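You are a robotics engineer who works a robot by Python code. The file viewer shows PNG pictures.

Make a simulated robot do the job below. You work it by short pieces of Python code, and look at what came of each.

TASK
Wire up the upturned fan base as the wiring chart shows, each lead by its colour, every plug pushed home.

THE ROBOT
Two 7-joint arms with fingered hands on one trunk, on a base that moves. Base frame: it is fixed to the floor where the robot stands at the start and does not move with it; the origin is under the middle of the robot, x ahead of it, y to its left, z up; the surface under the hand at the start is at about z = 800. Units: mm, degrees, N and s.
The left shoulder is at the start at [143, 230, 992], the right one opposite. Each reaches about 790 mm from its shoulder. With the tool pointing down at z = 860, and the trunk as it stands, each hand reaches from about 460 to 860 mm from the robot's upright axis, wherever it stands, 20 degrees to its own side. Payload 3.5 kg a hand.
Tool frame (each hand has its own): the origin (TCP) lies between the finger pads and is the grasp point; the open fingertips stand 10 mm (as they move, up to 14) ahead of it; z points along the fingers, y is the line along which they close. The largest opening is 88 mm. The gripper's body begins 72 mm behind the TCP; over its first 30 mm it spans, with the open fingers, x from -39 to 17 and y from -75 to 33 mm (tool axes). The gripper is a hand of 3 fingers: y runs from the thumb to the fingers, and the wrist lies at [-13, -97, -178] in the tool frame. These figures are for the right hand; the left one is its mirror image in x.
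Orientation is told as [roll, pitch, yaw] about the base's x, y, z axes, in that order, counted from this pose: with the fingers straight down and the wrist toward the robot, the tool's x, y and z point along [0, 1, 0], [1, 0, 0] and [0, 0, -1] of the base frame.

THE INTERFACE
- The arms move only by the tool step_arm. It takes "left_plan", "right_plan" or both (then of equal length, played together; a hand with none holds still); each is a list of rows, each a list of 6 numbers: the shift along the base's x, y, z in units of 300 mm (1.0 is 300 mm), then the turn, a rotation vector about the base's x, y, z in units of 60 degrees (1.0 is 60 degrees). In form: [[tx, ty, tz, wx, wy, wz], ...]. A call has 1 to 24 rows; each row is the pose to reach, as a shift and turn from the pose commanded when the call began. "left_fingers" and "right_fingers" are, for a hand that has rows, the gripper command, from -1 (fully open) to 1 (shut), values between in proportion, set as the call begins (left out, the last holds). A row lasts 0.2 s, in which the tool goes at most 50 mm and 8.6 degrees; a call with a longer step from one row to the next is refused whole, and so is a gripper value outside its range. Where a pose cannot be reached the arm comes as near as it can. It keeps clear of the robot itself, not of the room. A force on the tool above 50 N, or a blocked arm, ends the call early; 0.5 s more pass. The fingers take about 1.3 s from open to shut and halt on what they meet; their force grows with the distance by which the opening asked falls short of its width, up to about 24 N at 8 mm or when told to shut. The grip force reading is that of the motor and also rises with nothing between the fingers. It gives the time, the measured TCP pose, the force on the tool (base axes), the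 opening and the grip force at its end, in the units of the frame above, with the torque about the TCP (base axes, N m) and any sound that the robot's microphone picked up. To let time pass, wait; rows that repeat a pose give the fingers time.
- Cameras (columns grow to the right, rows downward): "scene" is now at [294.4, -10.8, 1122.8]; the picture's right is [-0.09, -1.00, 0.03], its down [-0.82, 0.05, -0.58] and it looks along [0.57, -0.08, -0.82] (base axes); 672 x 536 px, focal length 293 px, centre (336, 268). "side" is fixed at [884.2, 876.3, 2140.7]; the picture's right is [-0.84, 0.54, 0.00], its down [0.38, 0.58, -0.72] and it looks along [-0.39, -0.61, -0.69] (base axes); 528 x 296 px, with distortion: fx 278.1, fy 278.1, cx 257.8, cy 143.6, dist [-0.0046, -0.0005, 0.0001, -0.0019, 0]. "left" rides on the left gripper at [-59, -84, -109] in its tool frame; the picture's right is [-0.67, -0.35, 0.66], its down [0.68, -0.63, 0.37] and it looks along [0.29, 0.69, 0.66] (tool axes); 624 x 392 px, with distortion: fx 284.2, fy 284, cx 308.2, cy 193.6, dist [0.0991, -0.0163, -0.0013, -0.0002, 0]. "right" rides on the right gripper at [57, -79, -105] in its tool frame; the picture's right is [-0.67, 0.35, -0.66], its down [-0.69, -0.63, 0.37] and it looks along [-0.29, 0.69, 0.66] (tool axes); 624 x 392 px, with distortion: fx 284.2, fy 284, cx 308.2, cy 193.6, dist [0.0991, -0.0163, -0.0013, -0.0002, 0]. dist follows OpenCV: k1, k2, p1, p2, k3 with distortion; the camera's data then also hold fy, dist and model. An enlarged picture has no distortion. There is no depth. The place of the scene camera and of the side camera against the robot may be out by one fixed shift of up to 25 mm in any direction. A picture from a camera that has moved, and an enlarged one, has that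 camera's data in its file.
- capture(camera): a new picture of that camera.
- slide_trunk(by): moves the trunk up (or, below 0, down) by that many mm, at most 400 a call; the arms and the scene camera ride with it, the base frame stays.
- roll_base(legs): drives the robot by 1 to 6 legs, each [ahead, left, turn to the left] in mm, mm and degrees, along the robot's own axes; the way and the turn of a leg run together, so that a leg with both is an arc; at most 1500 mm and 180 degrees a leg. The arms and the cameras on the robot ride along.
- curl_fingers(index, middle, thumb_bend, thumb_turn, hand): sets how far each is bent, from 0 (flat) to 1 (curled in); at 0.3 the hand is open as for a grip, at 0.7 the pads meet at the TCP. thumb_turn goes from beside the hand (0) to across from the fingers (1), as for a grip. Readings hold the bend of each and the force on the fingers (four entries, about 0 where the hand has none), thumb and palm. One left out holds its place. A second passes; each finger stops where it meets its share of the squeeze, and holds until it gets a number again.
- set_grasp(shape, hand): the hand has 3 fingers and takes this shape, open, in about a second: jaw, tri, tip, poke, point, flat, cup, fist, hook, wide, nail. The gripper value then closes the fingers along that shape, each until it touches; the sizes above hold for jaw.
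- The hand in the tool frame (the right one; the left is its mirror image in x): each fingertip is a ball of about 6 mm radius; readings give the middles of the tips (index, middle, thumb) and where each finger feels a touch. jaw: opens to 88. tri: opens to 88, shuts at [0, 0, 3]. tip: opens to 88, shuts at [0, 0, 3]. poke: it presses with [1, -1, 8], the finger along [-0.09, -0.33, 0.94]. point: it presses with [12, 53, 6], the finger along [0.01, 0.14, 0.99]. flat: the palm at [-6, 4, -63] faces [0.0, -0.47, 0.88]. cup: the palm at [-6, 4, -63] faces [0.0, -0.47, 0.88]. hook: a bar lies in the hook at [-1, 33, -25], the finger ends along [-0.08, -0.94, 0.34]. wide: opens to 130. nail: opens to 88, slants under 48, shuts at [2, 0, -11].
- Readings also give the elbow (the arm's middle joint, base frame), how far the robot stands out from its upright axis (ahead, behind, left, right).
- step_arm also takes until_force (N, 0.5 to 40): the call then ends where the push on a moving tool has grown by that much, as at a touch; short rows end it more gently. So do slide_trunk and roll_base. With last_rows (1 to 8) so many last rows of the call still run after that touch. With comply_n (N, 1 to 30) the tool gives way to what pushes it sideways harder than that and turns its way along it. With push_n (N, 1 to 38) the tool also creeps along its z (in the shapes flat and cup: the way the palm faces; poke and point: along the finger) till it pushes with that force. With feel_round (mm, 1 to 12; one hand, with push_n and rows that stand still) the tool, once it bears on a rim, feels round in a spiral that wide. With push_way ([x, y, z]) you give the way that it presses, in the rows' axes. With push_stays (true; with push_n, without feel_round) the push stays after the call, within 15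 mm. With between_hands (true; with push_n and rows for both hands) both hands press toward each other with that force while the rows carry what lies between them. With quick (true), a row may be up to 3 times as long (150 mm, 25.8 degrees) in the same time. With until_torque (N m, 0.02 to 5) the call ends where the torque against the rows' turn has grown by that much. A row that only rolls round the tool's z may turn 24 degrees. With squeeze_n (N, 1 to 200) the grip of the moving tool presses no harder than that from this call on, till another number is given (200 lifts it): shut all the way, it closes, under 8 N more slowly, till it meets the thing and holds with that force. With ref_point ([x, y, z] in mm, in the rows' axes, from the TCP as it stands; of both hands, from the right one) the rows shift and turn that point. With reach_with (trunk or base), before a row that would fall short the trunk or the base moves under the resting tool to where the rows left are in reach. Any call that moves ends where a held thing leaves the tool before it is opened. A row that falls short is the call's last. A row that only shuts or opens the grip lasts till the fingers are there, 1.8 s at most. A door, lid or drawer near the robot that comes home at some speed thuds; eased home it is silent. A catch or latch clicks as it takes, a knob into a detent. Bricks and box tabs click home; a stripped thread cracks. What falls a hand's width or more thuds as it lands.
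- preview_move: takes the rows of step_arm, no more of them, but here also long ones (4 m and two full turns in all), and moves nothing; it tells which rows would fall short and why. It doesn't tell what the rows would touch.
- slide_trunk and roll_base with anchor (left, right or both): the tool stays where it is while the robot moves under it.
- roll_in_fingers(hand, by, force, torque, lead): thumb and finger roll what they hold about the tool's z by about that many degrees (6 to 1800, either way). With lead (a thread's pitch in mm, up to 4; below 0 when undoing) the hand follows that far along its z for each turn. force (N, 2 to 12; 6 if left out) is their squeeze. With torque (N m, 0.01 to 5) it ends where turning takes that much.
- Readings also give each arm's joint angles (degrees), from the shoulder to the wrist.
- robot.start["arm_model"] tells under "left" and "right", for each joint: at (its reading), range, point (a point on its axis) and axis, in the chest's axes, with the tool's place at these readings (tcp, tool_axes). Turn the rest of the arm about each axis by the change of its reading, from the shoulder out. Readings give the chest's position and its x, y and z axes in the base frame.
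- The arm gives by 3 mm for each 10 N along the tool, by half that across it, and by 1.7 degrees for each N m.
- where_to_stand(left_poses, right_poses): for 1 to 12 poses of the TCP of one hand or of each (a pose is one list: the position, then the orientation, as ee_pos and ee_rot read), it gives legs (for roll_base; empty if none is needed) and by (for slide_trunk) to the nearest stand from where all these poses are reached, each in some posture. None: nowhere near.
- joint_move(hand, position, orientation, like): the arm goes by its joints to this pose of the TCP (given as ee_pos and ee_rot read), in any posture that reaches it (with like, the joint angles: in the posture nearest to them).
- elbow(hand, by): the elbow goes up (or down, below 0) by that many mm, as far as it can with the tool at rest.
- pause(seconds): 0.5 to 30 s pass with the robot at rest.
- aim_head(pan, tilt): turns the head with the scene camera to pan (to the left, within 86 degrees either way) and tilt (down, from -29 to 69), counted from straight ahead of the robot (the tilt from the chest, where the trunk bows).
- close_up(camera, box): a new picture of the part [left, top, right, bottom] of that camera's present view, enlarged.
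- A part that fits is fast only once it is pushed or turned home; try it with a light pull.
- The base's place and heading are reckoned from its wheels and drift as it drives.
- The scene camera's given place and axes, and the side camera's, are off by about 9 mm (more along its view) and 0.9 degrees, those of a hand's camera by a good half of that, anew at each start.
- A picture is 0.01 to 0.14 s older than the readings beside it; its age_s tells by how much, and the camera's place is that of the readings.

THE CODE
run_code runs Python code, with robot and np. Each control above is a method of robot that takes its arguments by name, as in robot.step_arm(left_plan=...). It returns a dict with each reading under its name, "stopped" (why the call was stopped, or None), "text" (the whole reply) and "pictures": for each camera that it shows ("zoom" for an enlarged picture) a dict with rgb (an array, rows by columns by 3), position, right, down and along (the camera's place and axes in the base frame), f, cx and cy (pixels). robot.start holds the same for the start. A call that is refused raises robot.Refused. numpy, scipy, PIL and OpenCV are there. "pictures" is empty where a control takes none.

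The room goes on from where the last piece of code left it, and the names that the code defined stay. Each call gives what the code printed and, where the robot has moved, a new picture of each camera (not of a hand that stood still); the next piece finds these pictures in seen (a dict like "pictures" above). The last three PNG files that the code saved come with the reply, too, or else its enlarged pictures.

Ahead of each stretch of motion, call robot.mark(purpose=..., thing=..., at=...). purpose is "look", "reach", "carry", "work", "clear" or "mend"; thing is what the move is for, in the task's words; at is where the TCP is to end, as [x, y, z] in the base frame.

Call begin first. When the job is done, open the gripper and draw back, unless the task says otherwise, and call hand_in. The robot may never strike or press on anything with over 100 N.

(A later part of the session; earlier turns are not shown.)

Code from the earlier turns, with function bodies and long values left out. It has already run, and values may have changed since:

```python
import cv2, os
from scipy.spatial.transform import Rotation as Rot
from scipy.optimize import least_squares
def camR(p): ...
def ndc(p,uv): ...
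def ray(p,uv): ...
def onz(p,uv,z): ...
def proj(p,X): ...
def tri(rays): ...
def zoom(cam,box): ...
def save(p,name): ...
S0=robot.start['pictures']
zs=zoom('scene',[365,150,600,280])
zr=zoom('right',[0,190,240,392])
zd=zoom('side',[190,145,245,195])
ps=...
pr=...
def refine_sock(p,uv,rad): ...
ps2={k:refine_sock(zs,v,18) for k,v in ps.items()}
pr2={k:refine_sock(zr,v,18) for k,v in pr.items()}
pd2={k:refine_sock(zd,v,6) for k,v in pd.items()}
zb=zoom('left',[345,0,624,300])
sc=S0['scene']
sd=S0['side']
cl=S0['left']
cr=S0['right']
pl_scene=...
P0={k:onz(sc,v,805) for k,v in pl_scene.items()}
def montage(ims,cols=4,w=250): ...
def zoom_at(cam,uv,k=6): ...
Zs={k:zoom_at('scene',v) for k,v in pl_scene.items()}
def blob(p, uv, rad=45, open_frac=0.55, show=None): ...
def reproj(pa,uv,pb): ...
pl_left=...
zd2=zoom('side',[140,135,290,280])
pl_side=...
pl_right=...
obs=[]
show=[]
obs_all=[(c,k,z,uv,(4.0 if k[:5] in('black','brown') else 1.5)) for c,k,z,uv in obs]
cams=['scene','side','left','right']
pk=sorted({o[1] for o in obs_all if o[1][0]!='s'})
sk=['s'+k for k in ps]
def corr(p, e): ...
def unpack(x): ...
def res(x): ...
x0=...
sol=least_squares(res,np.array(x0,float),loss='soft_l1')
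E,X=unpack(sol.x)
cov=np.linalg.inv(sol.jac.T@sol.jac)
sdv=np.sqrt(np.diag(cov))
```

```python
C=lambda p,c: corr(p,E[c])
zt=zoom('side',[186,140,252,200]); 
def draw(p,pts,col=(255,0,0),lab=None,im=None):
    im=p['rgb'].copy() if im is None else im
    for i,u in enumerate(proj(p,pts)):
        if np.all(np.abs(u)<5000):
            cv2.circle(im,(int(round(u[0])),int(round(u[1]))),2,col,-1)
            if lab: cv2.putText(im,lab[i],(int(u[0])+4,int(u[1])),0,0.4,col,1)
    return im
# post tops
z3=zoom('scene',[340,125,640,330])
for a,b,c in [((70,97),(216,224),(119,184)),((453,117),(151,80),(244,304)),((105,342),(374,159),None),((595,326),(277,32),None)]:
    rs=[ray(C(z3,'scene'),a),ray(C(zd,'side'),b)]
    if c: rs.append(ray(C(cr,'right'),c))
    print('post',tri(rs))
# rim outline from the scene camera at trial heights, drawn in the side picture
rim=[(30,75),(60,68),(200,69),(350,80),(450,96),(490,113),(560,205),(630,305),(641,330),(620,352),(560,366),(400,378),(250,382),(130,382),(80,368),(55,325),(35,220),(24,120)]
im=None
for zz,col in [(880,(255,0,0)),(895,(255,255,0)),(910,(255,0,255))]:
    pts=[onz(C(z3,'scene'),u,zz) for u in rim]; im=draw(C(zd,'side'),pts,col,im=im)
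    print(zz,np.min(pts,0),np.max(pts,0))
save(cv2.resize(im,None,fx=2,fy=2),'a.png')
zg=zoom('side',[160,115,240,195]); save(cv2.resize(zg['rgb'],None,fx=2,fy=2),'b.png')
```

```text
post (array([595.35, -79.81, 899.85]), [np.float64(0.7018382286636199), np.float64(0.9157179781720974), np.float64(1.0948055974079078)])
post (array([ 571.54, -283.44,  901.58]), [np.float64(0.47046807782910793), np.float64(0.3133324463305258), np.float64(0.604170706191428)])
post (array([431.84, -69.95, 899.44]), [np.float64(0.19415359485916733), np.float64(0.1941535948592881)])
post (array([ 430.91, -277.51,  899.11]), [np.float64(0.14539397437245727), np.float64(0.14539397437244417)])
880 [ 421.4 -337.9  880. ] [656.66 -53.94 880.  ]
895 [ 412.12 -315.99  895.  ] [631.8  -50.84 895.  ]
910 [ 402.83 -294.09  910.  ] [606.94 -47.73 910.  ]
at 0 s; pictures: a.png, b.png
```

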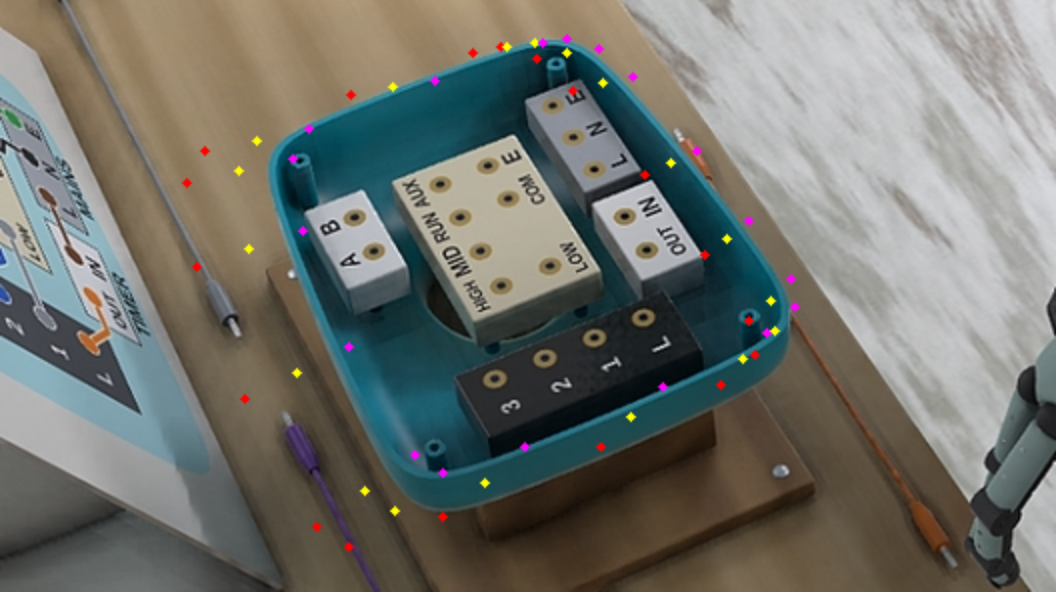

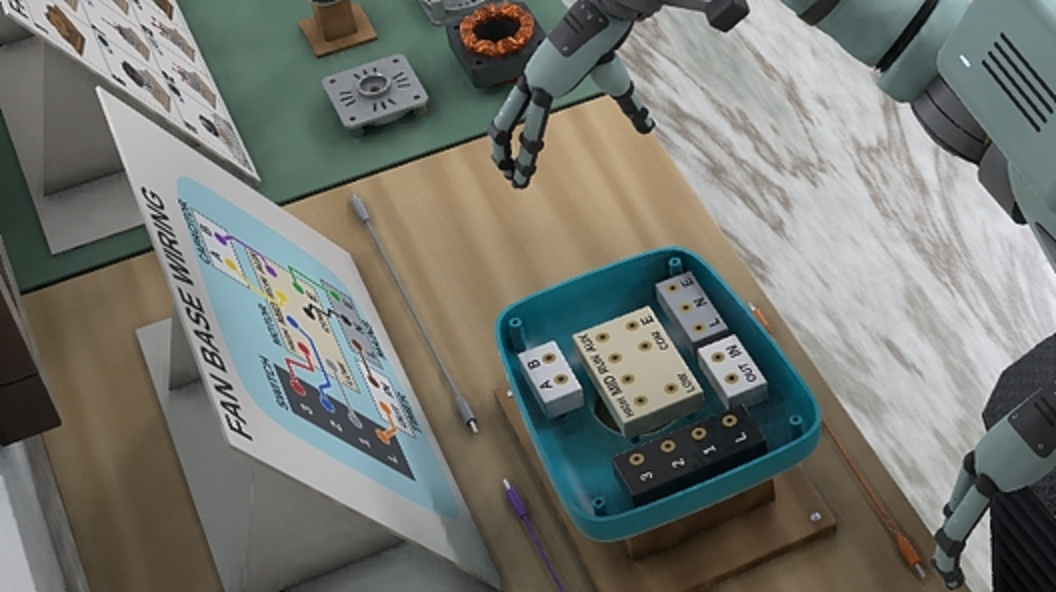

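```python
AM=robot.start['arm_model']
R0=np.array([[0,1,0],[1,0,0],[0,0,-1.]]).T
def rpy2R(rpy): return Rot.from_euler('xyz',rpy,degrees=True).as_matrix()@R0
def R2rpy(R): return Rot.from_matrix(R@R0.T).as_euler('xyz',degrees=True)
def orth(R):
    u,s,vt=np.linalg.svd(R); return u@vt
ST=dict(robot.start)
def chest(st=None):
    st=st or ST; return np.array(st['chest position'],float),orth(np.array(st['chest axes'],float).T)
def rotm(a,t):
    c,s=np.cos(t),np.sin(t); x,y,z=a; K=np.array([[0,-z,y],[z,0,-x],[-y,x,0]]); return np.eye(3)+s*K+(1-c)*K@K
AMn={h:dict(at=np.array(AM[h]['at']),rng=np.array(AM[h]['range']),pt=np.array(AM[h]['point']),ax=np.array([np.array(a)/np.linalg.norm(a) for a in AM[h]['axis']]),tcp=np.array(AM[h]['tcp']),Rt=orth(np.array(AM[h]['tool_axes']).T)) for h in('left','right')}
def fk(h,q,ch=None,full=False):
    m=AMn[h]; t,R=ch or chest(); t=t.copy(); P=[];A=[]
    for i in range(7):
        P.append(R@m['pt'][i]+t);A.append(R@m['ax'][i])
        Ri=rotm(m['ax'][i],np.radians(q[i]-m['at'][i])); t=t+R@(m['pt'][i]-Ri@m['pt'][i]); R=R@Ri
    p=R@m['tcp']+t; Rt=R@m['Rt']
    return (p,Rt,np.array(P),np.array(A)) if full else (p,Rt)
def ik(h,p,R,q0,ch=None,it=60,margin=3):
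    m=AMn[h]; q=np.array(q0,float); lo=m['rng'][:,0]+margin; hi=m['rng'][:,1]-margin; q=np.clip(q,lo,hi)
    for _ in range(it):
        pp,RR,P,A=fk(h,q,ch,True); e=np.r_[(p-pp)/200,Rot.from_matrix(R@RR.T).as_rotvec()]
        if np.linalg.norm(e)<1e-3: break
        J=np.r_[np.cross(A,pp-P).T/200,A.T]; free=np.ones(7,bool)
        for k in range(3):
            Jf=J*free; dq=np.degrees(Jf.T@np.linalg.solve(Jf@Jf.T+2e-3*np.eye(6),e))
            bad=((q<=lo+1e-6)&(dq<0))|((q>=hi-1e-6)&(dq>0))
            if not (bad&free).any(): break
            free&=~bad
        s=np.abs(dq).max(); dq*=min(1,20/max(s,1e-9)); q=np.clip(q+dq,lo,hi)
    return q,np.linalg.norm(e[:3])*200,np.degrees(np.linalg.norm(e[3:]))
for h in('left','right'):
    p,R,P,A=fk(h,ST[h+'_joint angles'],full=True); print(h,p,R2rpy(R)); print(P); print(A); print('in tool',(P-p)@R, A@R)
print('chart', tri([ray(C(cr,'right'),(315,68)),ray(C(zg,'side'),(115,221))]))
print(onz(C(sc,'scene'),(634,189),795),onz(C(zg,'side'),(250,294),795), onz(C(zg,'side'),(176,128),795))
for u in [(359/2,207/2),(467/2,413/2),(515/2,497/2)]: print(onz(C(zg,'side'),u,797))
print('table', [onz(C(sc,'scene'),u,792) for u in[(15,385),(185,95),(672,385)]], onz(C(zg,'side'),(305,48),792), onz(C(zg,'side'),(12,146),792))
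print('board', [onz(C(sc,'scene'),u,804) for u in[(341,322),(575,319),(339,205)]])
```

```text
left [ 445.92  263.86 1149.62] [ 0.01 -0.23  0.05]
[[ 119.39  172.9   965.37]
 [ 143.71  229.9   991.92]
 [ 176.06  306.42 1027.52]
 [ 262.35  469.86 1132.73]
 [ 298.75  420.92 1206.74]
 [ 348.3   276.41 1327.04]
 [ 381.53  276.52 1283.28]]
[[-0.11 -0.96 -0.27]
 [-0.49 -0.19  0.85]
 [-0.36 -0.85 -0.39]
 [ 0.85 -0.13 -0.5 ]
 [-0.25  0.74 -0.62]
 [-0.96  0.26 -0.1 ]
 [-0.61 -0.    0.8 ]]
in tool [[ -90.7  -327.32  182.96]
 [ -33.71 -302.85  156.51]
 [  42.78 -270.29  121.05]
 [ 206.16 -183.45   16.2 ]
 [ 157.19 -146.8   -57.67]
 [  12.66  -96.9  -177.8 ]
 [  12.74  -63.85 -133.91]] [[-0.96 -0.11  0.27]
 [-0.19 -0.49 -0.85]
 [-0.85 -0.36  0.39]
 [-0.13  0.85  0.51]
 [ 0.74 -0.26  0.62]
 [ 0.26 -0.96  0.1 ]
 [-0.   -0.6  -0.8 ]]
right [ 513.54 -190.66 1141.72] [ 0.01 -0.24  0.01]
[[ 119.45 -173.1   965.34]
 [ 141.95 -229.59  994.38]
 [ 186.01 -292.66 1041.73]
 [ 300.99 -419.28 1168.33]
 [ 348.47 -361.61 1228.46]
 [ 415.87 -203.4  1319.18]
 [ 449.22 -203.41 1275.4 ]]
[[ 0.11 -0.96  0.27]
 [ 0.61 -0.15 -0.77]
 [ 0.49 -0.7   0.52]
 [-0.76 -0.05  0.65]
 [ 0.35  0.81  0.47]
 [ 0.15  0.84 -0.51]
 [ 0.61  0.   -0.8 ]]
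in tool [[  17.57 -394.84  174.69]
 [ -38.91 -372.22  145.75]
 [-101.98 -327.97   98.58]
 [-228.59 -212.47  -27.56]
 [-170.92 -164.73  -87.47]
 [ -12.7   -96.91 -177.88]
 [ -12.72  -63.75 -133.96]] [[-0.96  0.11 -0.27]
 [-0.15  0.61  0.78]
 [-0.7   0.49 -0.52]
 [-0.05 -0.76 -0.65]
 [ 0.81  0.35 -0.47]
 [ 0.84  0.15  0.51]
 [ 0.    0.6   0.8 ]]
chart (array([ 819.46, -135.4 , 1060.17]), [np.float64(0.26417188564019656), np.float64(0.26417188563989763)])
[ 638.37 -549.71  795.  ] [ 672.07 -126.58  795.  ] [ 635.49 -541.89  795.  ]
[ 606.75 -598.15  797.  ]
[ 622.51 -307.1   797.  ]
[ 625.39 -201.95  797.  ]
table [array([374.95, 294.62, 792.  ]), array([974.28, 261.33, 792.  ]), array([ 332.18, -380.46,  792.  ])] [ 337.16 -620.55  792.  ] [ 899.87 -662.02  792.  ]
board [array([418.81, -32.73, 804.  ]), array([ 407.41, -304.68,  804.  ]), array([607.06, -45.05, 804.  ])]
at 0 s; pictures: none, as the robot has not moved
```

```python
print(proj(C(sd,'side'),[ST['right_ee_pos'],ST['left_ee_pos']]))
z1=zoom('side',[178,85,266,145]); z2=zoom('side',[235,125,335,200])
save(cv2.resize(z1['rgb'],None,fx=2,fy=2,interpolation=cv2.INTER_CUBIC),'a.png'); save(cv2.resize(z2['rgb'],None,fx=2,fy=2,interpolation=cv2.INTER_CUBIC),'b.png')
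def toolR(h,st=None): return rpy2R((st or ST)[h+'_ee_rot'])
def tcp(h,st=None): return np.array((st or ST)[h+'_ee_pos'],float)
def tips(h,st=None): return tcp(h,st)+np.array((st or ST)[h+'_fingertips'])@toolR(h,st).T
ims=[]
for h in('left','right'):
    z=zoom(h,[160,130,460,392]); ims.append(draw(z,tips(h),(255,0,0),im=draw(C(z,h),tips(h),(0,255,0))))
save(np.vstack(ims),'c.png')
```

```text
[[208.55 134.63]
 [267.01 185.69]]
at 0 s; pictures: a.png, b.png, c.png
```

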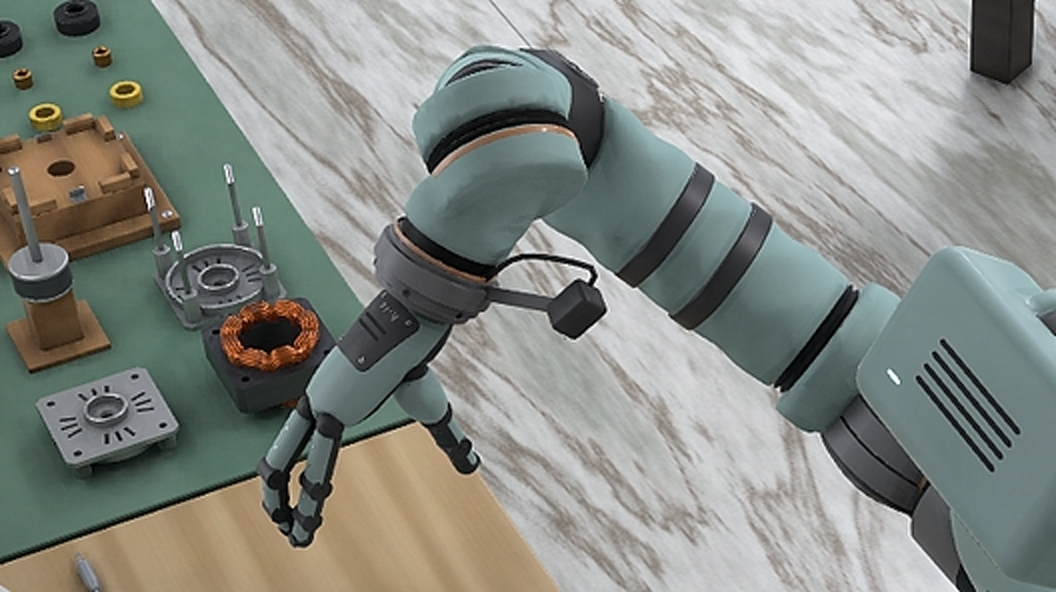

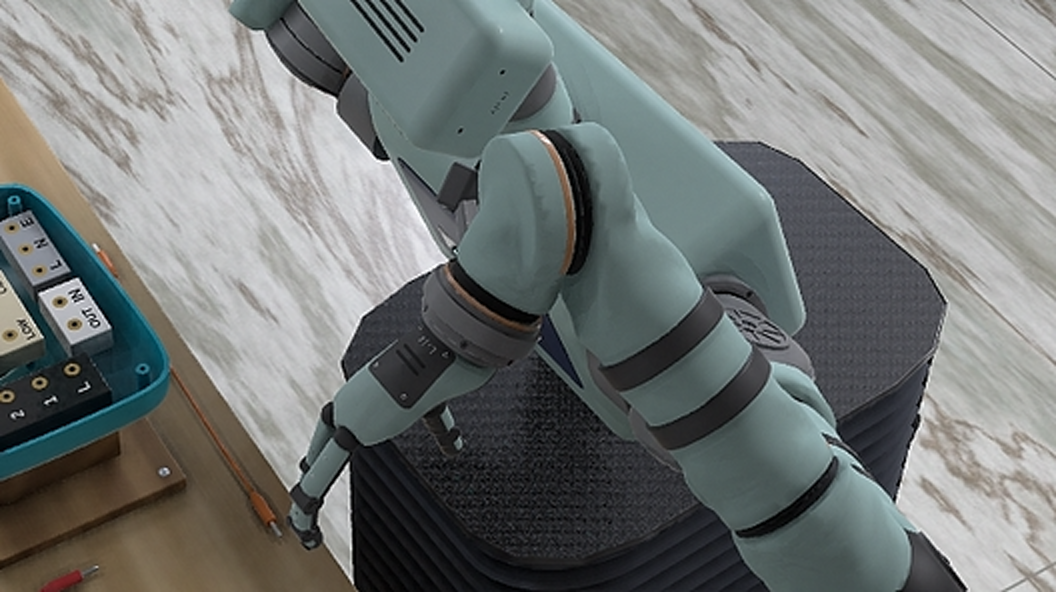

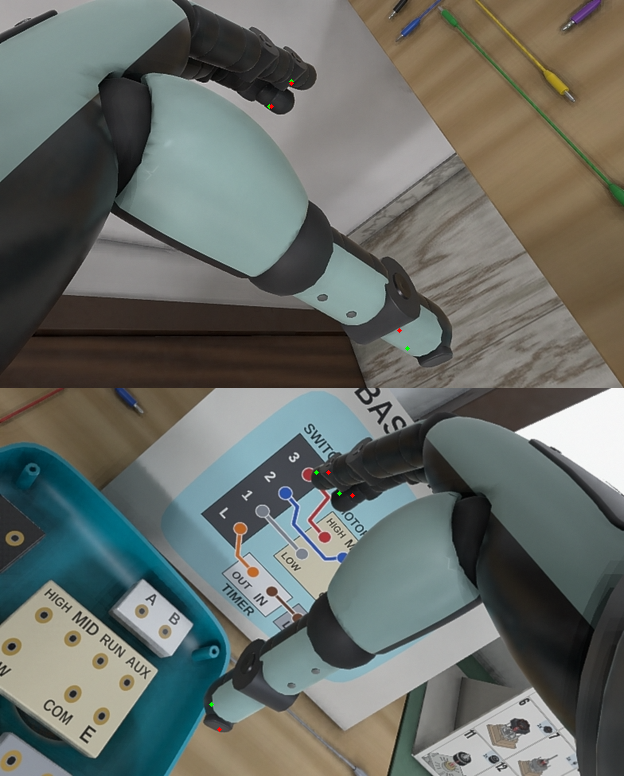

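```python
import time; print(os.cpu_count())
SG={'right':1,'left':-1}
def unit(v): v=np.array(v,float); return v/np.linalg.norm(v)
def az(a): return np.array([np.cos(np.radians(a)),np.sin(np.radians(a)),0])
DOWN=np.array([0,0,-1.])
def frame(h,pin,other,alpha,cfg):
    # tool z = cos(alpha)*pin + sin(alpha)*other ; cfg A: pin points away from the camera side, B: toward it
    a=np.radians(alpha); z=np.cos(a)*pin+np.sin(a)*other; xp=np.sin(a)*pin-np.cos(a)*other
    x=xp*SG[h]*(-1 if cfg=='A' else 1); return np.stack([x,np.cross(z,x),z],1)
def Rpick(h,pin_az,alpha,cfg): return frame(h,az(pin_az),DOWN,alpha,cfg)
def Rins(h,lean_az,alpha,cfg): return frame(h,DOWN,-az(lean_az),alpha,cfg)
def bend(h,q,ch=None):
    p,R,P,A=fk(h,q,ch,True); return np.degrees(np.arccos(unit(P[5]-P[3])@(R@np.array([0,.6,.8]))))
def table(h,p,fun,dz=0):
    ch=chest(); ch=(ch[0]+[0,0,dz],ch[1]); out=''
    for a in range(-180,180,30):
        q,e,er=ik(h,np.array(p,float),fun(a),ST[h+'_joint angles'],ch,it=100)
        out+=f' {a:4d}:'+(f'{bend(h,q,ch):3.0f}' if e<2 and er<1 else ' --')
    return out
t=time.time()
for dz in(0,150):
  print('dz',dz)
  for h in('left','right'):
    for cfg in 'AB':
        print(h,cfg,'ins ',table(h,[500,-180,915],lambda a:Rins(h,a,40,cfg),dz))
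  for cfg in 'AB':
    print('left',cfg,'pick',table('left',[560,60,798],lambda a:Rpick('left',a,45,cfg),dz))
    print('left',cfg,'pickfar',table('left',[800,60,798],lambda a:Rpick('left',a,45,cfg),dz))
print(time.time()-t)
```

```text
2
dz 0
left A ins   -180: -- -150: -- -120: --  -90: --  -60: --  -30: --    0: 95   30: 71   60: 61   90: 71  120: --  150: --
left B ins   -180: 78 -150: 94 -120:105  -90:111  -60: --  -30: --    0: --   30: --   60: --   90:101  120: 80  150: 70
right A ins   -180:113 -150: -- -120: --  -90: 35  -60: --  -30: --    0: --   30: --   60: --   90:121  120:120  150:118
right B ins   -180: -- -150: -- -120: 73  -90: 98  -60:118  -30:122    0:121   30:119   60:113   90:103  120: 93  150: --
left A pick  -180: -- -150: -- -120: --  -90: --  -60: 83  -30: 57    0: 62   30: 80   60:102   90:110  120:113  150: --
left A pickfar  -180: -- -150: -- -120: --  -90: --  -60: --  -30: --    0: 48   30: 47   60: 61   90: --  120: --  150: --
left B pick  -180:111 -150: 77 -120: 47  -90: 42  -60: 75  -30:108    0: --   30: --   60: --   90: --  120: --  150: --
left B pickfar  -180: -- -150: -- -120: --  -90: 45  -60: 45  -30: 68    0: 76   30: --   60: --   90: --  120: --  150: --
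dz 150
left A ins   -180: -- -150: -- -120: --  -90: --  -60: --  -30: --    0: 88   30: 61   60: 48   90: 65  120: 97  150: --
left B ins   -180: 62 -150: 83 -120: 98  -90: --  -60: --  -30: --    0: --   30: --   60: --   90: 92  120: 70  150: 51
right A ins   -180:100 -150: -- -120: --  -90: 19  -60: --  -30: --    0: --   30: 98   60: --   90:118  120:118  150:115
right B ins   -180: -- -150: -- -120: 59  -90: 84  -60:118  -30:120    0:119   30:114   60:107   90: 93  120: --  150: --
left A pick  -180: -- -150: -- -120: --  -90: 98  -60: 71  -30: 37    0: 45   30: 65   60: 93   90:105  120:109  150: --
left A pickfar  -180: -- -150: -- -120: --  -90: --  -60: --  -30: --    0: 32   30: 26   60: --   90: --  120: --  150: --
left B pick  -180: -- -150: 71 -120: 35  -90: 27  -60: 60  -30: 89    0: 94   30: --   60: --   90: --  120: --  150: --
left B pickfar  -180: -- -150: -- -120: --  -90: --  -60: 26  -30: 52    0: --   30: --   60: --   90: --  120: --  150: --
9.95059585571289
at 0 s; pictures: none, as the robot has not moved
```

```python
def subp1(k,a,b):
    a=a-k*(k@a); b=b-k*(k@b); return np.arctan2(k@np.cross(a,b),a@b)
def sph(k1,k2,k3,R):
    # R = rot(k1,t1) rot(k2,t2) rot(k3,t3)
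    v=R@k3; c=k1@v
    a=k1@(k3-k2*(k2@k3)); b=k1@np.cross(k2,k3); d=c-(k1@k2)*(k2@k3); n=np.hypot(a,b)
    if abs(d)>n: return []
    out=[]
    for sg in(1,-1):
        t2=np.arctan2(b,a)+sg*np.arccos(d/n); R2=rotm(k2,t2); t1=subp1(k1,R2@k3,v)
        M=R2.T@rotm(k1,t1).T@R; u=np.cross(k3,[0.3,0.5,0.81]); t3=subp1(k3,u,M@u); out.append((t1,t2,t3))
    return out
def meet(ps_,as_):
    return tri(list(zip(ps_,as_)))
for h in AMn:
    m=AMn[h]; m['S'],e1=meet(m['pt'][:3],m['ax'][:3]); m['W'],e2=meet(m['pt'][4:],m['ax'][4:]); print(h,m['S'],np.round(e1,1),m['W'],np.round(e2,1))
def wrapq(q,rng):
    q=(np.array(q)-rng.mean(1)+180)%360-180+rng.mean(1); return q
def ik_all(h,p,R,ch=None,n=36):
    m=AMn[h]; t,Rc=ch or chest(); pc=Rc.T@(np.array(p,float)-t); Rr=Rc.T@R@m['Rt'].T
    W=pc+Rr@(m['W']-m['tcp']); S=m['S']; D=np.linalg.norm(W-S); k=m['ax'][3]; e=m['pt'][3]
    a=m['W']-e; b=S-e; ap=a-k*(k@a); bp=b-k*(k@b); d2=D*D-(k@(a-b))**2
    c=(ap@ap+bp@bp-d2)/(2*np.linalg.norm(ap)*np.linalg.norm(bp))
    if abs(c)>1: return []
    out=[]
    for sg in(1,-1):
        t4=subp1(k,a,b)+sg*np.arccos(c); q4=(m['at'][3]+np.degrees(t4)+180)%360-180
        if not m['rng'][3,0]<=q4<=m['rng'][3,1]: continue
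        R4=rotm(k,t4); w0=unit(e+R4@a-S); w1=unit(W-S); ax=np.cross(w0,w1); Ra=rotm(unit(ax),np.arctan2(np.linalg.norm(ax),w0@w1))
        for psi in np.arange(n)*2*np.pi/n:
            Rs=rotm(w1,psi)@Ra
            for s3 in sph(*m['ax'][:3],Rs):
                q3=wrapq(m['at'][:3]+np.degrees(s3),m['rng'][:3])
                if np.any(q3<m['rng'][:3,0]) or np.any(q3>m['rng'][:3,1]): continue
                for w3 in sph(*m['ax'][4:],(Rs@R4).T@Rr):
                    q=np.r_[q3,q4,wrapq(m['at'][4:]+np.degrees(w3),m['rng'][4:])]
                    mg=np.minimum(q-m['rng'][:,0],m['rng'][:,1]-q).min()
                    if mg>0: out.append((q,mg,Rc@(S+Rs@(e-S))+t))
    return out
def good(h,sols,zmin=880):
    s=-SG[h]; return [o for o in sols if (o[2][1]-chest()[0][1])*s>215 and o[2][2]>zmin]
def table(h,p,fun,dz=0):
    ch=chest(); ch=(ch[0]+[0,0,dz],ch[1]); out=''
    for a in range(-180,180,30):
        so=good(h,ik_all(h,p,fun(a),ch,24)); b=[max([o[1] for o in so if o[0][5]*SG[h]*sg>0],default=0) for sg in(1,-1)]
        out+=f' {a:4d}:{b[0]:2.0f}/{b[1]:2.0f}'
    return out
t=time.time()
for dz in(0,150):
  print('dz',dz)
  for h in('left','right'):
    for cfg in 'AB':
        print(h[0],cfg,'ins ',table(h,[500,-180,915],lambda a:Rins(h,a,40,cfg),dz))
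  for cfg in 'AB':
    print('l',cfg,'pick',table('left',[560,60,798],lambda a:Rpick('left',a,45,cfg),dz))
    print('l',cfg,'pfar',table('left',[800,60,798],lambda a:Rpick('left',a,45,cfg),dz))
print(time.time()-t)
```

```text
left [ 43.58 229.56  28.11] [12.9  7.3  6.2] [113.46 276.04 420.88] [0. 0. 0.]
right [  41.72 -229.18   28.24] [12.2  8.1  5.3] [ 179.41 -203.92  438.73] [0. 0. 0.]
dz 0
l A ins   -180: 0/ 0 -150: 0/ 0 -120: 0/ 0  -90: 0/ 0  -60: 0/ 0  -30: 0/ 0    0: 0/ 0   30:35/ 0   60:44/44   90:26/21  120: 0/ 0  150: 0/ 0
l B ins   -180: 0/ 0 -150: 0/ 0 -120: 0/ 0  -90: 0/ 0  -60: 0/ 0  -30: 0/ 0    0: 0/ 0   30: 0/ 0   60: 0/ 0   90: 0/ 0  120:27/52  150:44/43
r A ins   -180: 9/ 9 -150: 0/ 0 -120: 0/ 0  -90: 8/ 8  -60:17/27  -30:39/ 9    0:49/12   30:26/24   60:10/10   90: 4/ 4  120:16/ 0  150:16/ 8
r B ins   -180: 6/ 6 -150:22/22 -120:39/ 6  -90:41/14  -60:16/16  -30: 1/ 1    0: 8/ 0   30:16/ 0   60:17/17   90:16/16  120: 2/ 2  150: 0/ 0
l A pick  -180: 0/ 0 -150: 0/ 0 -120: 5/ 5  -90:14/55  -60:17/51  -30:30/30    0:17/11   30:16/ 0   60:27/17   90: 0/ 0  120: 0/ 0  150: 0/ 0
l A pfar  -180: 0/ 0 -150: 0/ 0 -120: 0/ 0  -90: 0/ 0  -60: 0/ 0  -30: 0/ 0    0:53/53   30:60/14   60: 0/ 0   90: 0/ 0  120: 0/ 0  150: 0/ 0
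l B pick  -180:24/45 -150:19/45 -120:40/24  -90:21/14  -60:12/ 0  -30:18/16    0:19/ 0   30: 0/ 0   60: 0/ 0   90: 0/ 0  120: 0/ 0  150: 0/ 0
l B pfar  -180: 0/ 0 -150: 0/ 0 -120: 0/ 0  -90:42/11  -60:56/29  -30:19/26    0: 0/ 0   30: 0/ 0   60: 0/ 0   90: 0/ 0  120: 0/ 0  150: 0/ 0
dz 150
l A ins   -180: 0/ 0 -150: 0/ 0 -120: 0/ 0  -90: 0/ 0  -60: 0/ 0  -30: 0/ 0    0: 0/ 0   30:44/ 2   60:46/30   90:37/ 0  120: 0/ 0  150: 0/ 0
l B ins   -180: 0/ 0 -150: 0/ 0 -120: 0/ 0  -90: 0/ 0  -60: 0/ 0  -30: 0/ 0    0: 0/ 0   30: 0/ 0   60: 0/ 0   90: 0/ 0  120:42/51  150:44/34
r A ins   -180:12/12 -150: 0/ 0 -120: 0/ 0  -90:11/11  -60:23/29  -30:48/26    0:60/10   30:38/10   60:29/ 5   90:24/ 0  120:31/ 3  150:25/25
r B ins   -180: 7/ 7 -150:22/22 -120:40/17  -90:54/ 7  -60:32/ 6  -30:25/ 0    0:24/ 0   30:26/13   60:27/23   90:16/16  120: 3/ 3  150: 0/ 0
l A pick  -180: 0/ 0 -150: 0/ 0 -120: 0/ 0  -90:19/48  -60:42/64  -30:43/43    0:30/15   30:29/12   60:40/12   90:18/ 1  120: 0/ 0  150: 0/ 0
l A pfar  -180: 0/ 0 -150: 0/ 0 -120: 0/ 0  -90: 0/ 0  -60: 0/ 0  -30: 0/ 0    0:27/27   30:42/ 8   60: 0/ 0   90: 0/ 0  120: 0/ 0  150: 0/ 0
l B pick  -180: 0/ 0 -150:44/53 -120:54/38  -90:36/15  -60:28/11  -30:34/34    0:20/ 4   30: 0/ 0   60: 0/ 0   90: 0/ 0  120: 0/ 0  150: 0/ 0
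l B pfar  -180: 0/ 0 -150: 0/ 0 -120: 0/ 0  -90: 0/ 0  -60:45/ 8  -30: 0/ 0    0: 0/ 0   30: 0/ 0   60: 0/ 0   90: 0/ 0  120: 0/ 0  150: 0/ 0
3.250145673751831
at 0 s; pictures: none, as the robot has not moved
```

```python
LOG=[]
def upd(r):
    for k,v in r.items():
        if k not in('pictures',): ST[k]=v
    LOG.append({k:v for k,v in r.items() if k!='pictures'}); return r
robot.mark(purpose='reach',thing='red lead',at=[826,-21,800])
r=upd(robot.set_grasp(shape='tip',hand='left')); print(r['text'])
z2=zoom('side',[240,140,310,200]); z=zoom('left',[160,130,460,392])
save(cv2.resize(z2['rgb'],None,fx=2,fy=2,interpolation=cv2.INTER_CUBIC),'a.png'); save(draw(z,tips('left')),'b.png')
```

```text
time_s: 0.9
left_ee_pos: [449.2, 263.7, 1145.2]
left_ee_rot: [-0.1, 0.1, 0.1]
left_force: [-0.1, -0.7, 0.2]
left_ft_torque: [0.02, -0.01, 0.02]
left_grip_width: 87.5
left_grip_force: 0.1
left_shape: tip
left_bend: [0.3, 0.9, 0.33, 0.97]
left_finger forces: [0.0, 0.0, 0.0, 0.0, 0.0, 0.0]
left_fingertips: [[-0.8, 49.2, 2.8], [7.0, -2.8, -34.9], [0.1, -49.8, 1.0]]
left_joint angles: [140.1, 90.2, -55.4, 107.2, 158.0, -141.7, 107.5]
left_elbow: [259.2, 470.1, 1133.5]
right_ee_pos: [515.7, -190.9, 1137.5]
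right_ee_rot: [0.0, 0.1, 0.0]
right_force: [-0.3, -0.6, -0.2]
right_ft_torque: [0.01, 0.02, 0.03]
right_grip_width: 87.2
right_grip_force: 0.1
right_shape: jaw
right_bend: [0.3, 0.3, 0.3, 0.97]
right_finger forces: [0.0, 0.0, 0.0, 0.1, 0.0, 0.0]
right_fingertips: [[5.4, 48.9, 2.8], [-9.3, 50.4, 3.2], [0.4, -49.8, 1.0]]
right_joint angles: [148.9, 77.1, -74.0, 98.9, -124.0, 123.4, -167.4]
right_elbow: [299.4, -417.9, 1165.5]
trunk travel left (down, up): [-75.0, 380.0]
robot x, y, heading: [-1.8, 2.0, -0.2]
stands out: [581.0, 244.0, 541.0, 485.0]
chest position: [86.5, 0.1, 978.5]
chest axes: [[0.9282, -0.0001, -0.372], [0.0, 1.0, -0.0002], [0.372, 0.0002, 0.9282]]
head pan, tilt: [-5.3, 33.0]
at 1 s; pictures: scene, side, a.png, b.png
```

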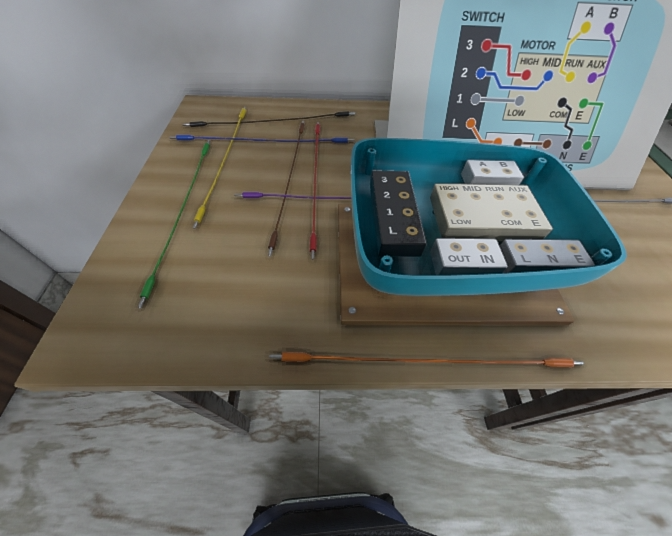

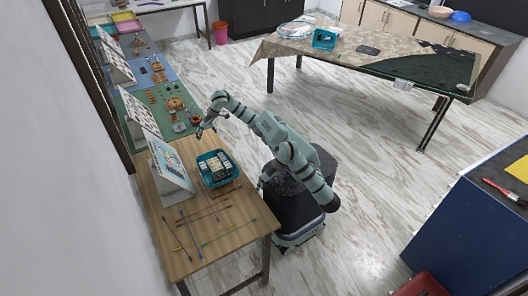

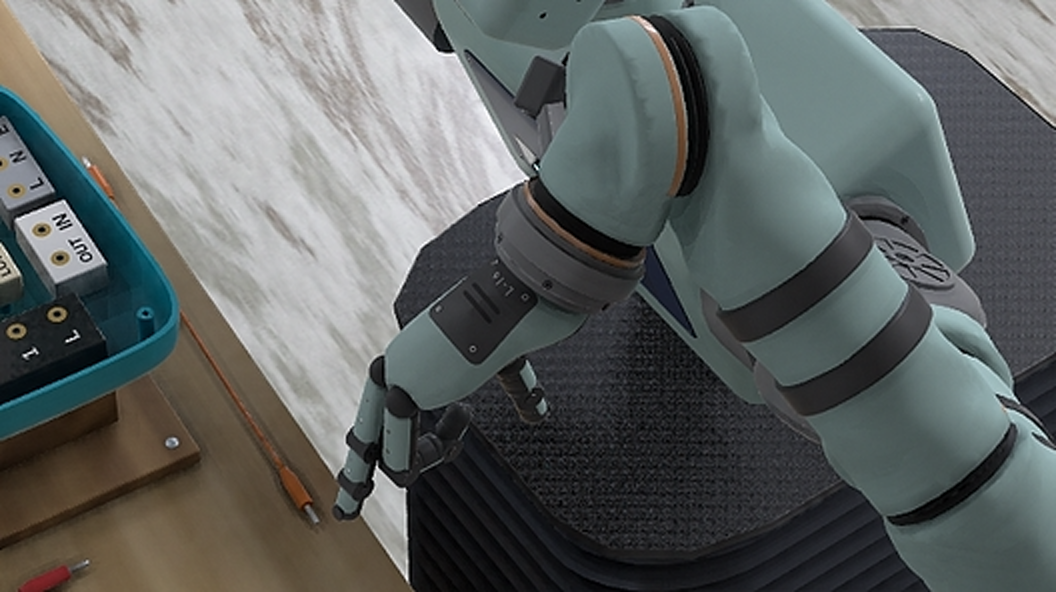

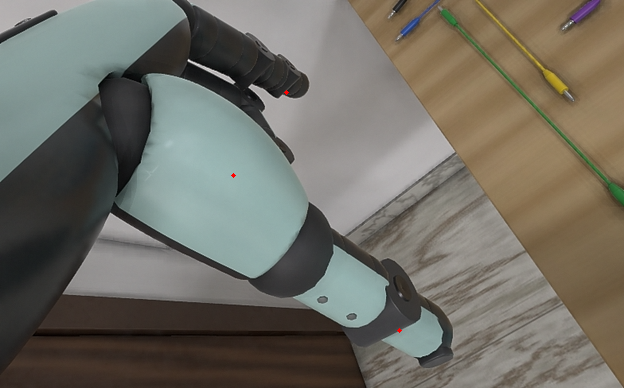

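```python
zc_=C(z2,'side'); Rl=toolR('left'); pl=tcp('left')
print(proj(zc_,tips('left'))*2)
off=proj(zc_,tips('left'))[0]*2-np.array([344,508])
for n,uv,x in [('iMCP',(378,370),-6),('iPIP',(358,442),-4),('iDIP',(350,483),-2),('itip',(344,508),-1),('mMCP',(400,402),15),('mPIP',(398,470),12),('mDIP',(437,455),9),('mtip',(455,417),7),('ttip',(540,415),0)]:
    o,d=ray(zc_,(np.array(uv)+off)/2); o=(o-pl)@Rl; d=d@Rl; print(n,o+d*(x-o[0])/d[0])
print(robot.where_to_stand(left_poses=[[542,-4.5,798,*R2rpy(Rpick('left',178,42,'B'))],[551,-108,915,*R2rpy(Rins('left',135,42,'B'))]],right_poses=[[522,-160,915,*R2rpy(Rins('right',-90,30,'B'))]])['text'])
print(robot.where_to_stand(left_poses=[[882,-73,798,*R2rpy(Rpick('left',-93,42,'B'))]])['text'])
```

```text
[[355.97 503.21]
 [465.59 410.32]
 [540.46 405.03]]
iMCP [ -6.    28.38 -73.22]
iPIP [ -4.    39.79 -34.02]
iDIP [ -2.    45.25 -11.07]
itip [-1.   49.07  3.12]
mMCP [ 15.    31.2  -75.61]
mPIP [ 12.    29.55 -24.54]
mDIP [  9.     6.86 -15.7 ]
mtip [  7.    -3.58 -33.04]
ttip [  0.   -56.8    9.68]
legs: [[150.0, 0.0, 0.0]]
by: 0.0
legs: [[150.0, 0.0, 0.0], [0.0, 0.0, -15.0]]
by: 0.0
at 1 s; pictures: scene, side
```

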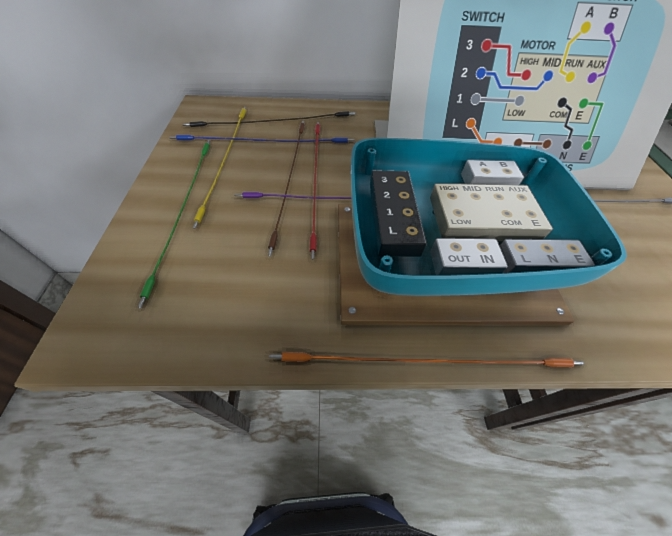

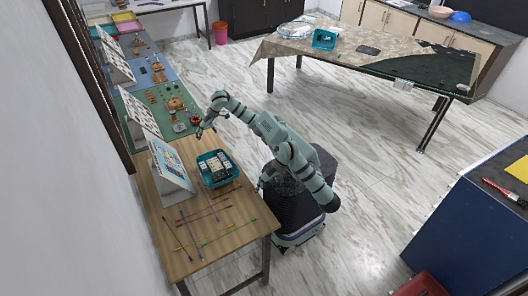

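```python
def pose(p,R): return [float(v) for v in (*p,*R2rpy(R))]
def wts(h,p,R):
    r=robot.where_to_stand(**{h+'_poses':[pose(p,R)]}); return r['text'].replace('\n',' ')
t=time.time()
print('red_n B',wts('left',[542,-4.5,798],Rpick('left',178,42,'B')))
print('red_f A',wts('left',[826,-21,798],Rpick('left',-3,45,'A')))
print('red_f B',wts('left',[826,-21,798],Rpick('left',-3,45,'B')))
for a in(90,120,150,180): print('L ins B',a,wts('left',[551,-108,915],Rins('left',a,42,'B')))
for a in(30,60,90,120): print('L ins A',a,wts('left',[551,-108,915],Rins('left',a,42,'A')))
for a in(-150,-120,-90,-60): print('R ins B',a,wts('right',[522,-160,915],Rins('right',a,30,'B')))
for a in(-120,-90,-60,-30): print('R ins A',a,wts('right',[522,-160,915],Rins('right',a,30,'A')))
print(time.time()-t)
```

```text
red_n B legs: [[150.0, 0.0, 0.0]] by: 0.0
red_f A legs: [[150.0, 0.0, 0.0]] by: 0.0
red_f B legs: [[150.0, -150.0, 0.0]] by: 0.0
L ins B 90 legs: [[75.0, -75.0, 0.0]] by: 0.0
L ins B 120 legs: [[0.0, -75.0, 0.0]] by: 0.0
L ins B 150 legs: [] by: 0.0
L ins B 180 legs: [] by: 0.0
L ins A 30 legs: [[75.0, 0.0, 0.0]] by: 0.0
L ins A 60 legs: [] by: 0.0
L ins A 90 legs: [] by: 0.0
L ins A 120 legs: [] by: 0.0
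R ins B -150 legs: [] by: 0.0
R ins B -120 legs: [] by: 0.0
R ins B -90 legs: [[75.0, 0.0, 0.0]] by: 0.0
R ins B -60 legs: [[75.0, 0.0, 0.0]] by: 0.0
R ins A -120 legs: [] by: 0.0
R ins A -90 legs: [] by: 0.0
R ins A -60 legs: [] by: 0.0
R ins A -30 legs: [] by: 0.0
7.497158050537109
at 1 s; pictures: scene, side
```

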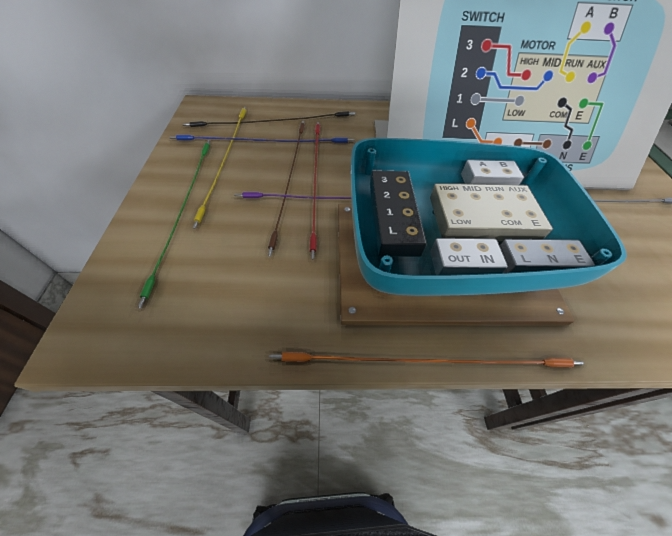

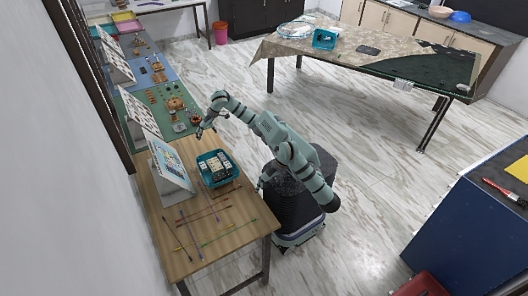

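```python
CMD={h:(tcp(h),toolR(h)) for h in('left','right')}
def row(h,p,R,base=None):
    p0,R0_=base or CMD[h]
    return [float(v) for v in (*((np.array(p)-p0)/300),*(Rot.from_matrix(R@R0_.T).as_rotvec(degrees=True)/60))]
def prev(h,poses,**kw):
    r=robot.preview_move(**{h+'_plan':[row(h,p,R) for p,R in poses]},**kw); return r['text']
print(prev('left',[([542,-4.5,900],Rpick('left',178,42,'B')),([542,-4.5,798],Rpick('left',178,42,'B'))]))
print(prev('left',[([826,-21,900],Rpick('left',-3,45,'A')),([826,-21,798],Rpick('left',-3,45,'A'))]))
print(prev('left',[([789,-61,900],Rpick('left',-93,42,'B')),([789,-61,798],Rpick('left',-93,42,'B'))]))
print(prev('left',[([551,-108,1000],Rins('left',135,42,'B')),([551,-108,915],Rins('left',135,42,'B'))]))
print(prev('right',[([522,-160,1000],Rins('right',-90,30,'B')),([522,-160,915],Rins('right',-90,30,'B'))]))
print(prev('right',[([522,-160,1000],Rins('right',-90,30,'A')),([522,-160,915],Rins('right',-90,30,'A'))]))
```

```text
left hand would fall short: row 1 (row 1: joint 5 at its end (1 is at the shoulder); short by 18.0 mm and 6.0 degrees; another posture of the arm reaches the last pose; with reach_with the robot looks for a place from which the rows are in reach)
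left fingertips at the last pose, as now bent (base frame): [[537.0, -53.0, 800.0], [572.0, -3.0, 819.0], [542.0, 45.0, 800.0]]
every row is in reach
left fingertips at the last pose, as now bent (base frame): [[823.0, -70.0, 799.0], [806.0, -17.0, 830.0], [829.0, 29.0, 800.0]]
every row is in reach
left fingertips at the last pose, as now bent (base frame): [[837.0, -66.0, 800.0], [787.0, -30.0, 819.0], [738.0, -59.0, 800.0]]
every row is in reach
left fingertips at the last pose, as now bent (base frame): [[516.0, -143.0, 915.0], [539.0, -93.0, 948.0], [586.0, -73.0, 917.0]]
every row is in reach
right fingertips at the last pose, as now bent (base frame): [[474.0, -163.0, 913.0], [473.0, -151.0, 919.0], [573.0, -159.0, 916.0]]
every row is in reach
right fingertips at the last pose, as now bent (base frame): [[572.0, -155.0, 918.0], [573.0, -166.0, 910.0], [473.0, -159.0, 916.0]]
at 1 s; pictures: scene, side
```

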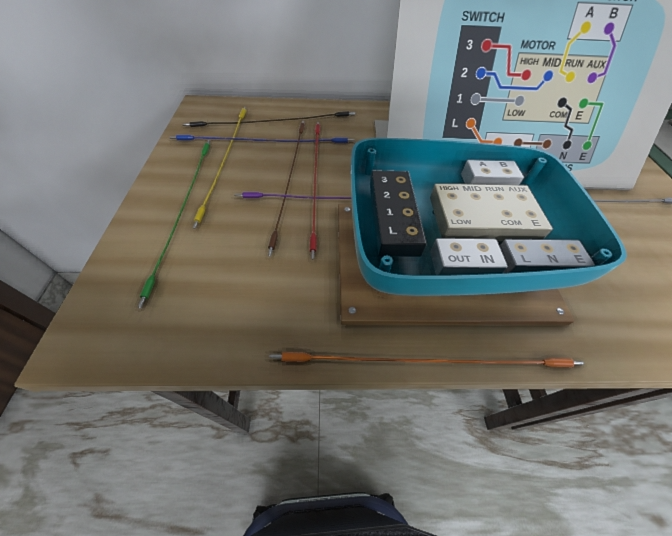

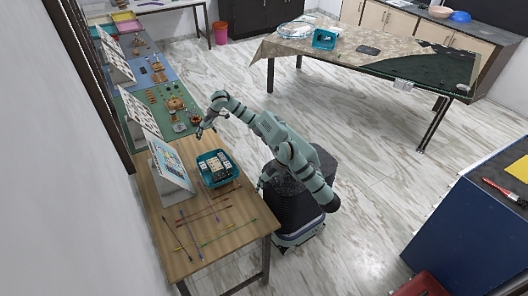

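```python
SK={k[1:]:v for k,v in X.items() if k[0]=='s'}
up=np.array([0,0,20.])
cases=[('left','red_n',X['red_n'],Rpick('left',177,43,'B')),('left','brown_n',X['brown_n'],Rpick('left',172,43,'B')),('left','green_n',X['green_n'],Rpick('left',177,43,'B')),('left','yellow_n',X['yellow_n'],Rpick('left',174,43,'B')),('left','blue_r',X['blue_r'],Rpick('left',-93,43,'B')),('left','black_r',X['black_r'],Rpick('left',-87,43,'B')),
('left','3',SK['3']+up,Rins('left',150,43,'B')),('left','IN',SK['IN']+up,Rins('left',135,43,'B')),('left','A',SK['A']+up,Rins('left',110,43,'B')),('left','ME',SK['ME']+up,Rins('left',135,43,'B')),('left','AUX',SK['AUX']+up,Rins('left',135,30,'B')),
('right','HIGH_A',SK['HIGH']+up,Rins('right',-90,25,'A')),('right','HIGH_B',SK['HIGH']+up,Rins('right',-120,25,'B')),('right','N_A',SK['N']+up,Rins('right',-90,25,'A')),('right','N_B',SK['N']+up,Rins('right',-90,25,'B')),('right','hangA',np.array([560,0,980]),Rins('right',-90,25,'A')),('right','hangB',np.array([560,0,980]),Rins('right',-120,25,'B')),
('right','grey_r',np.array([607,-598,798]),Rpick('right',-93,45,'A')),('right','or_l',X['orange_l'],Rpick('right',85,43,'B')),('right','or_r',X['orange_r'],Rpick('right',-95,45,'A')),('left','or_r',X['orange_r'],Rpick('left',-95,43,'B'))]
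print(' '*12,' '.join(f'{h[0]+n:>9s}' for h,n,p,R in cases))
for dx,dy in[(0,0),(0,-100),(0,-160),(40,-100),(40,-160),(90,-100),(90,-160),(-100,-160)]:
    ch=chest(); ch=(ch[0]+[dx,dy,0],ch[1]); s=''
    for h,n,p,R in cases:
        so=[o for o in ik_all(h,p,R,ch,24) if (o[2][1]-ch[0][1])*-SG[h]>170 and o[2][2]>870]
        b=[max([o[1] for o in so if o[0][5]*SG[h]*sg>0],default=0) for sg in(1,-1)]; s+=f'     {b[0]:2.0f}/{b[1]:2.0f}'
    print(f'{dx:5d} {dy:5d}',s)
```

```text
lred_n  lbrown_n  lgreen_n lyellow_n   lblue_r  lblack_r        l3       lIN        lA       lME      lAUX   rHIGH_A   rHIGH_B      rN_A      rN_B    rhangA    rhangB   rgrey_r     ror_l     ror_r     lor_r
    0     0      23/41     26/37     12/52      0/ 0     29/10      0/ 0     42/42     35/35      0/ 0     47/47      0/ 0     12/12     49/ 3      0/ 0     36/ 4     32/32     54/16     34/52      0/ 0      0/ 0      0/ 0
    0  -100      22/48     25/34     12/40      0/ 0     43/11      0/ 0     32/32     22/22     28/56     39/39     43/57     15/15     50/ 7      0/ 0     41/ 8     34/45     49/19     10/39      2/ 6      0/ 0     11/ 0
    0  -160      22/41     25/27     14/29      0/ 0     44/17      0/ 0     29/29     17/17     22/64     32/32     40/48     19/19     54/15      0/ 0     43/11     32/45      0/ 0      6/35      7/ 1     10/ 0      1/ 0
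   40  -100      14/58     17/48      8/43      0/ 0     64/26      0/ 0     23/23     14/14     31/58     31/31     46/47      6/ 6     40/ 9      0/ 0     31/ 4     30/37     53/20      6/30      2/ 2      0/ 0      2/ 7
   40  -160      15/51     17/38      7/36      0/ 0     64/18      0/ 0     20/20      9/ 9     22/56     23/23     38/38     12/12     43/16      0/ 0     33/ 6     28/38     45/13      6/25     13/ 4      0/ 0      0/ 0
   90  -100       9/56      8/57      3/46     17/35     60/55     49/27     12/12      5/ 5     30/49     22/22     36/36      0/ 0     27/11      0/ 0     19/ 0     28/28     57/20      1/19      0/ 0      0/ 0      0/ 0
   90  -160       6/55      9/50     11/40     20/24     59/34     51/17      9/ 9      0/ 0     24/42     14/14     28/28      3/ 3     31/18      0/ 0     22/ 0     29/27     48/22      8/14      0/ 0      0/ 0      0/ 0
 -100  -160       0/ 0      0/ 0      0/ 0      0/ 0      0/ 0      0/ 0     46/57     39/40      0/ 0     48/58     41/58     37/42     51/15     19/19     38/15     38/45      0/ 0     14/63      0/ 9     23/23     16/ 0
at 1 s; pictures: none, as the robot has not moved
```

```python
robot.mark(purpose='reach',thing='red lead',at=[542,-4,800])
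r=upd(robot.roll_base(legs=[[0,-115,0]])); print(r['text'])
CMD={h:(tcp(h),toolR(h)) for h in('left','right')}
```

```text
time_s: 2.7
left_ee_pos: [449.4, 151.7, 1146.0]
left_ee_rot: [-0.1, 0.1, 0.1]
left_force: [-0.1, -0.4, -0.4]
left_ft_torque: [-0.03, 0.02, -0.02]
left_grip_width: 87.4
left_grip_force: 0.0
left_shape: tip
left_bend: [0.3, 0.93, 0.3, 0.97]
left_finger forces: [0.0, 0.0, 0.1, 0.0, 0.0, 0.1]
left_fingertips: [[-0.3, 49.9, 1.9], [7.2, -3.5, -39.2], [0.1, -49.8, 1.0]]
left_joint angles: [140.2, 90.1, -55.5, 107.1, 158.0, -141.8, 107.6]
left_elbow: [262.7, 355.8, 1132.4]
right_ee_pos: [517.1, -302.8, 1137.8]
right_ee_rot: [0.0, 0.2, 0.0]
right_force: [1.0, -0.2, -0.6]
right_ft_torque: [0.01, -0.02, -0.04]
right_grip_width: 87.3
right_grip_force: 0.1
right_shape: jaw
right_bend: [0.3, 0.3, 0.3, 0.97]
right_finger forces: [0.0, 0.0, 0.0, 0.0, 0.0, 0.0]
right_fingertips: [[5.4, 48.9, 2.8], [-9.3, 50.4, 3.2], [0.4, -49.8, 1.0]]
right_joint angles: [148.9, 77.1, -74.0, 98.9, -124.0, 123.4, -167.4]
right_elbow: [298.9, -531.8, 1169.7]
trunk travel left (down, up): [-75.0, 380.0]
robot x, y, heading: [-0.3, -112.5, 0.2]
stands out: [581.0, 244.0, 541.0, 485.0]
chest position: [85.1, -112.8, 978.3]
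chest axes: [[0.9282, -0.0002, -0.3721], [0.0, 1.0, -0.0006], [0.3721, 0.0005, 0.9282]]
head pan, tilt: [-5.3, 33.0]
at 3 s; pictures: scene, right, left, side
```

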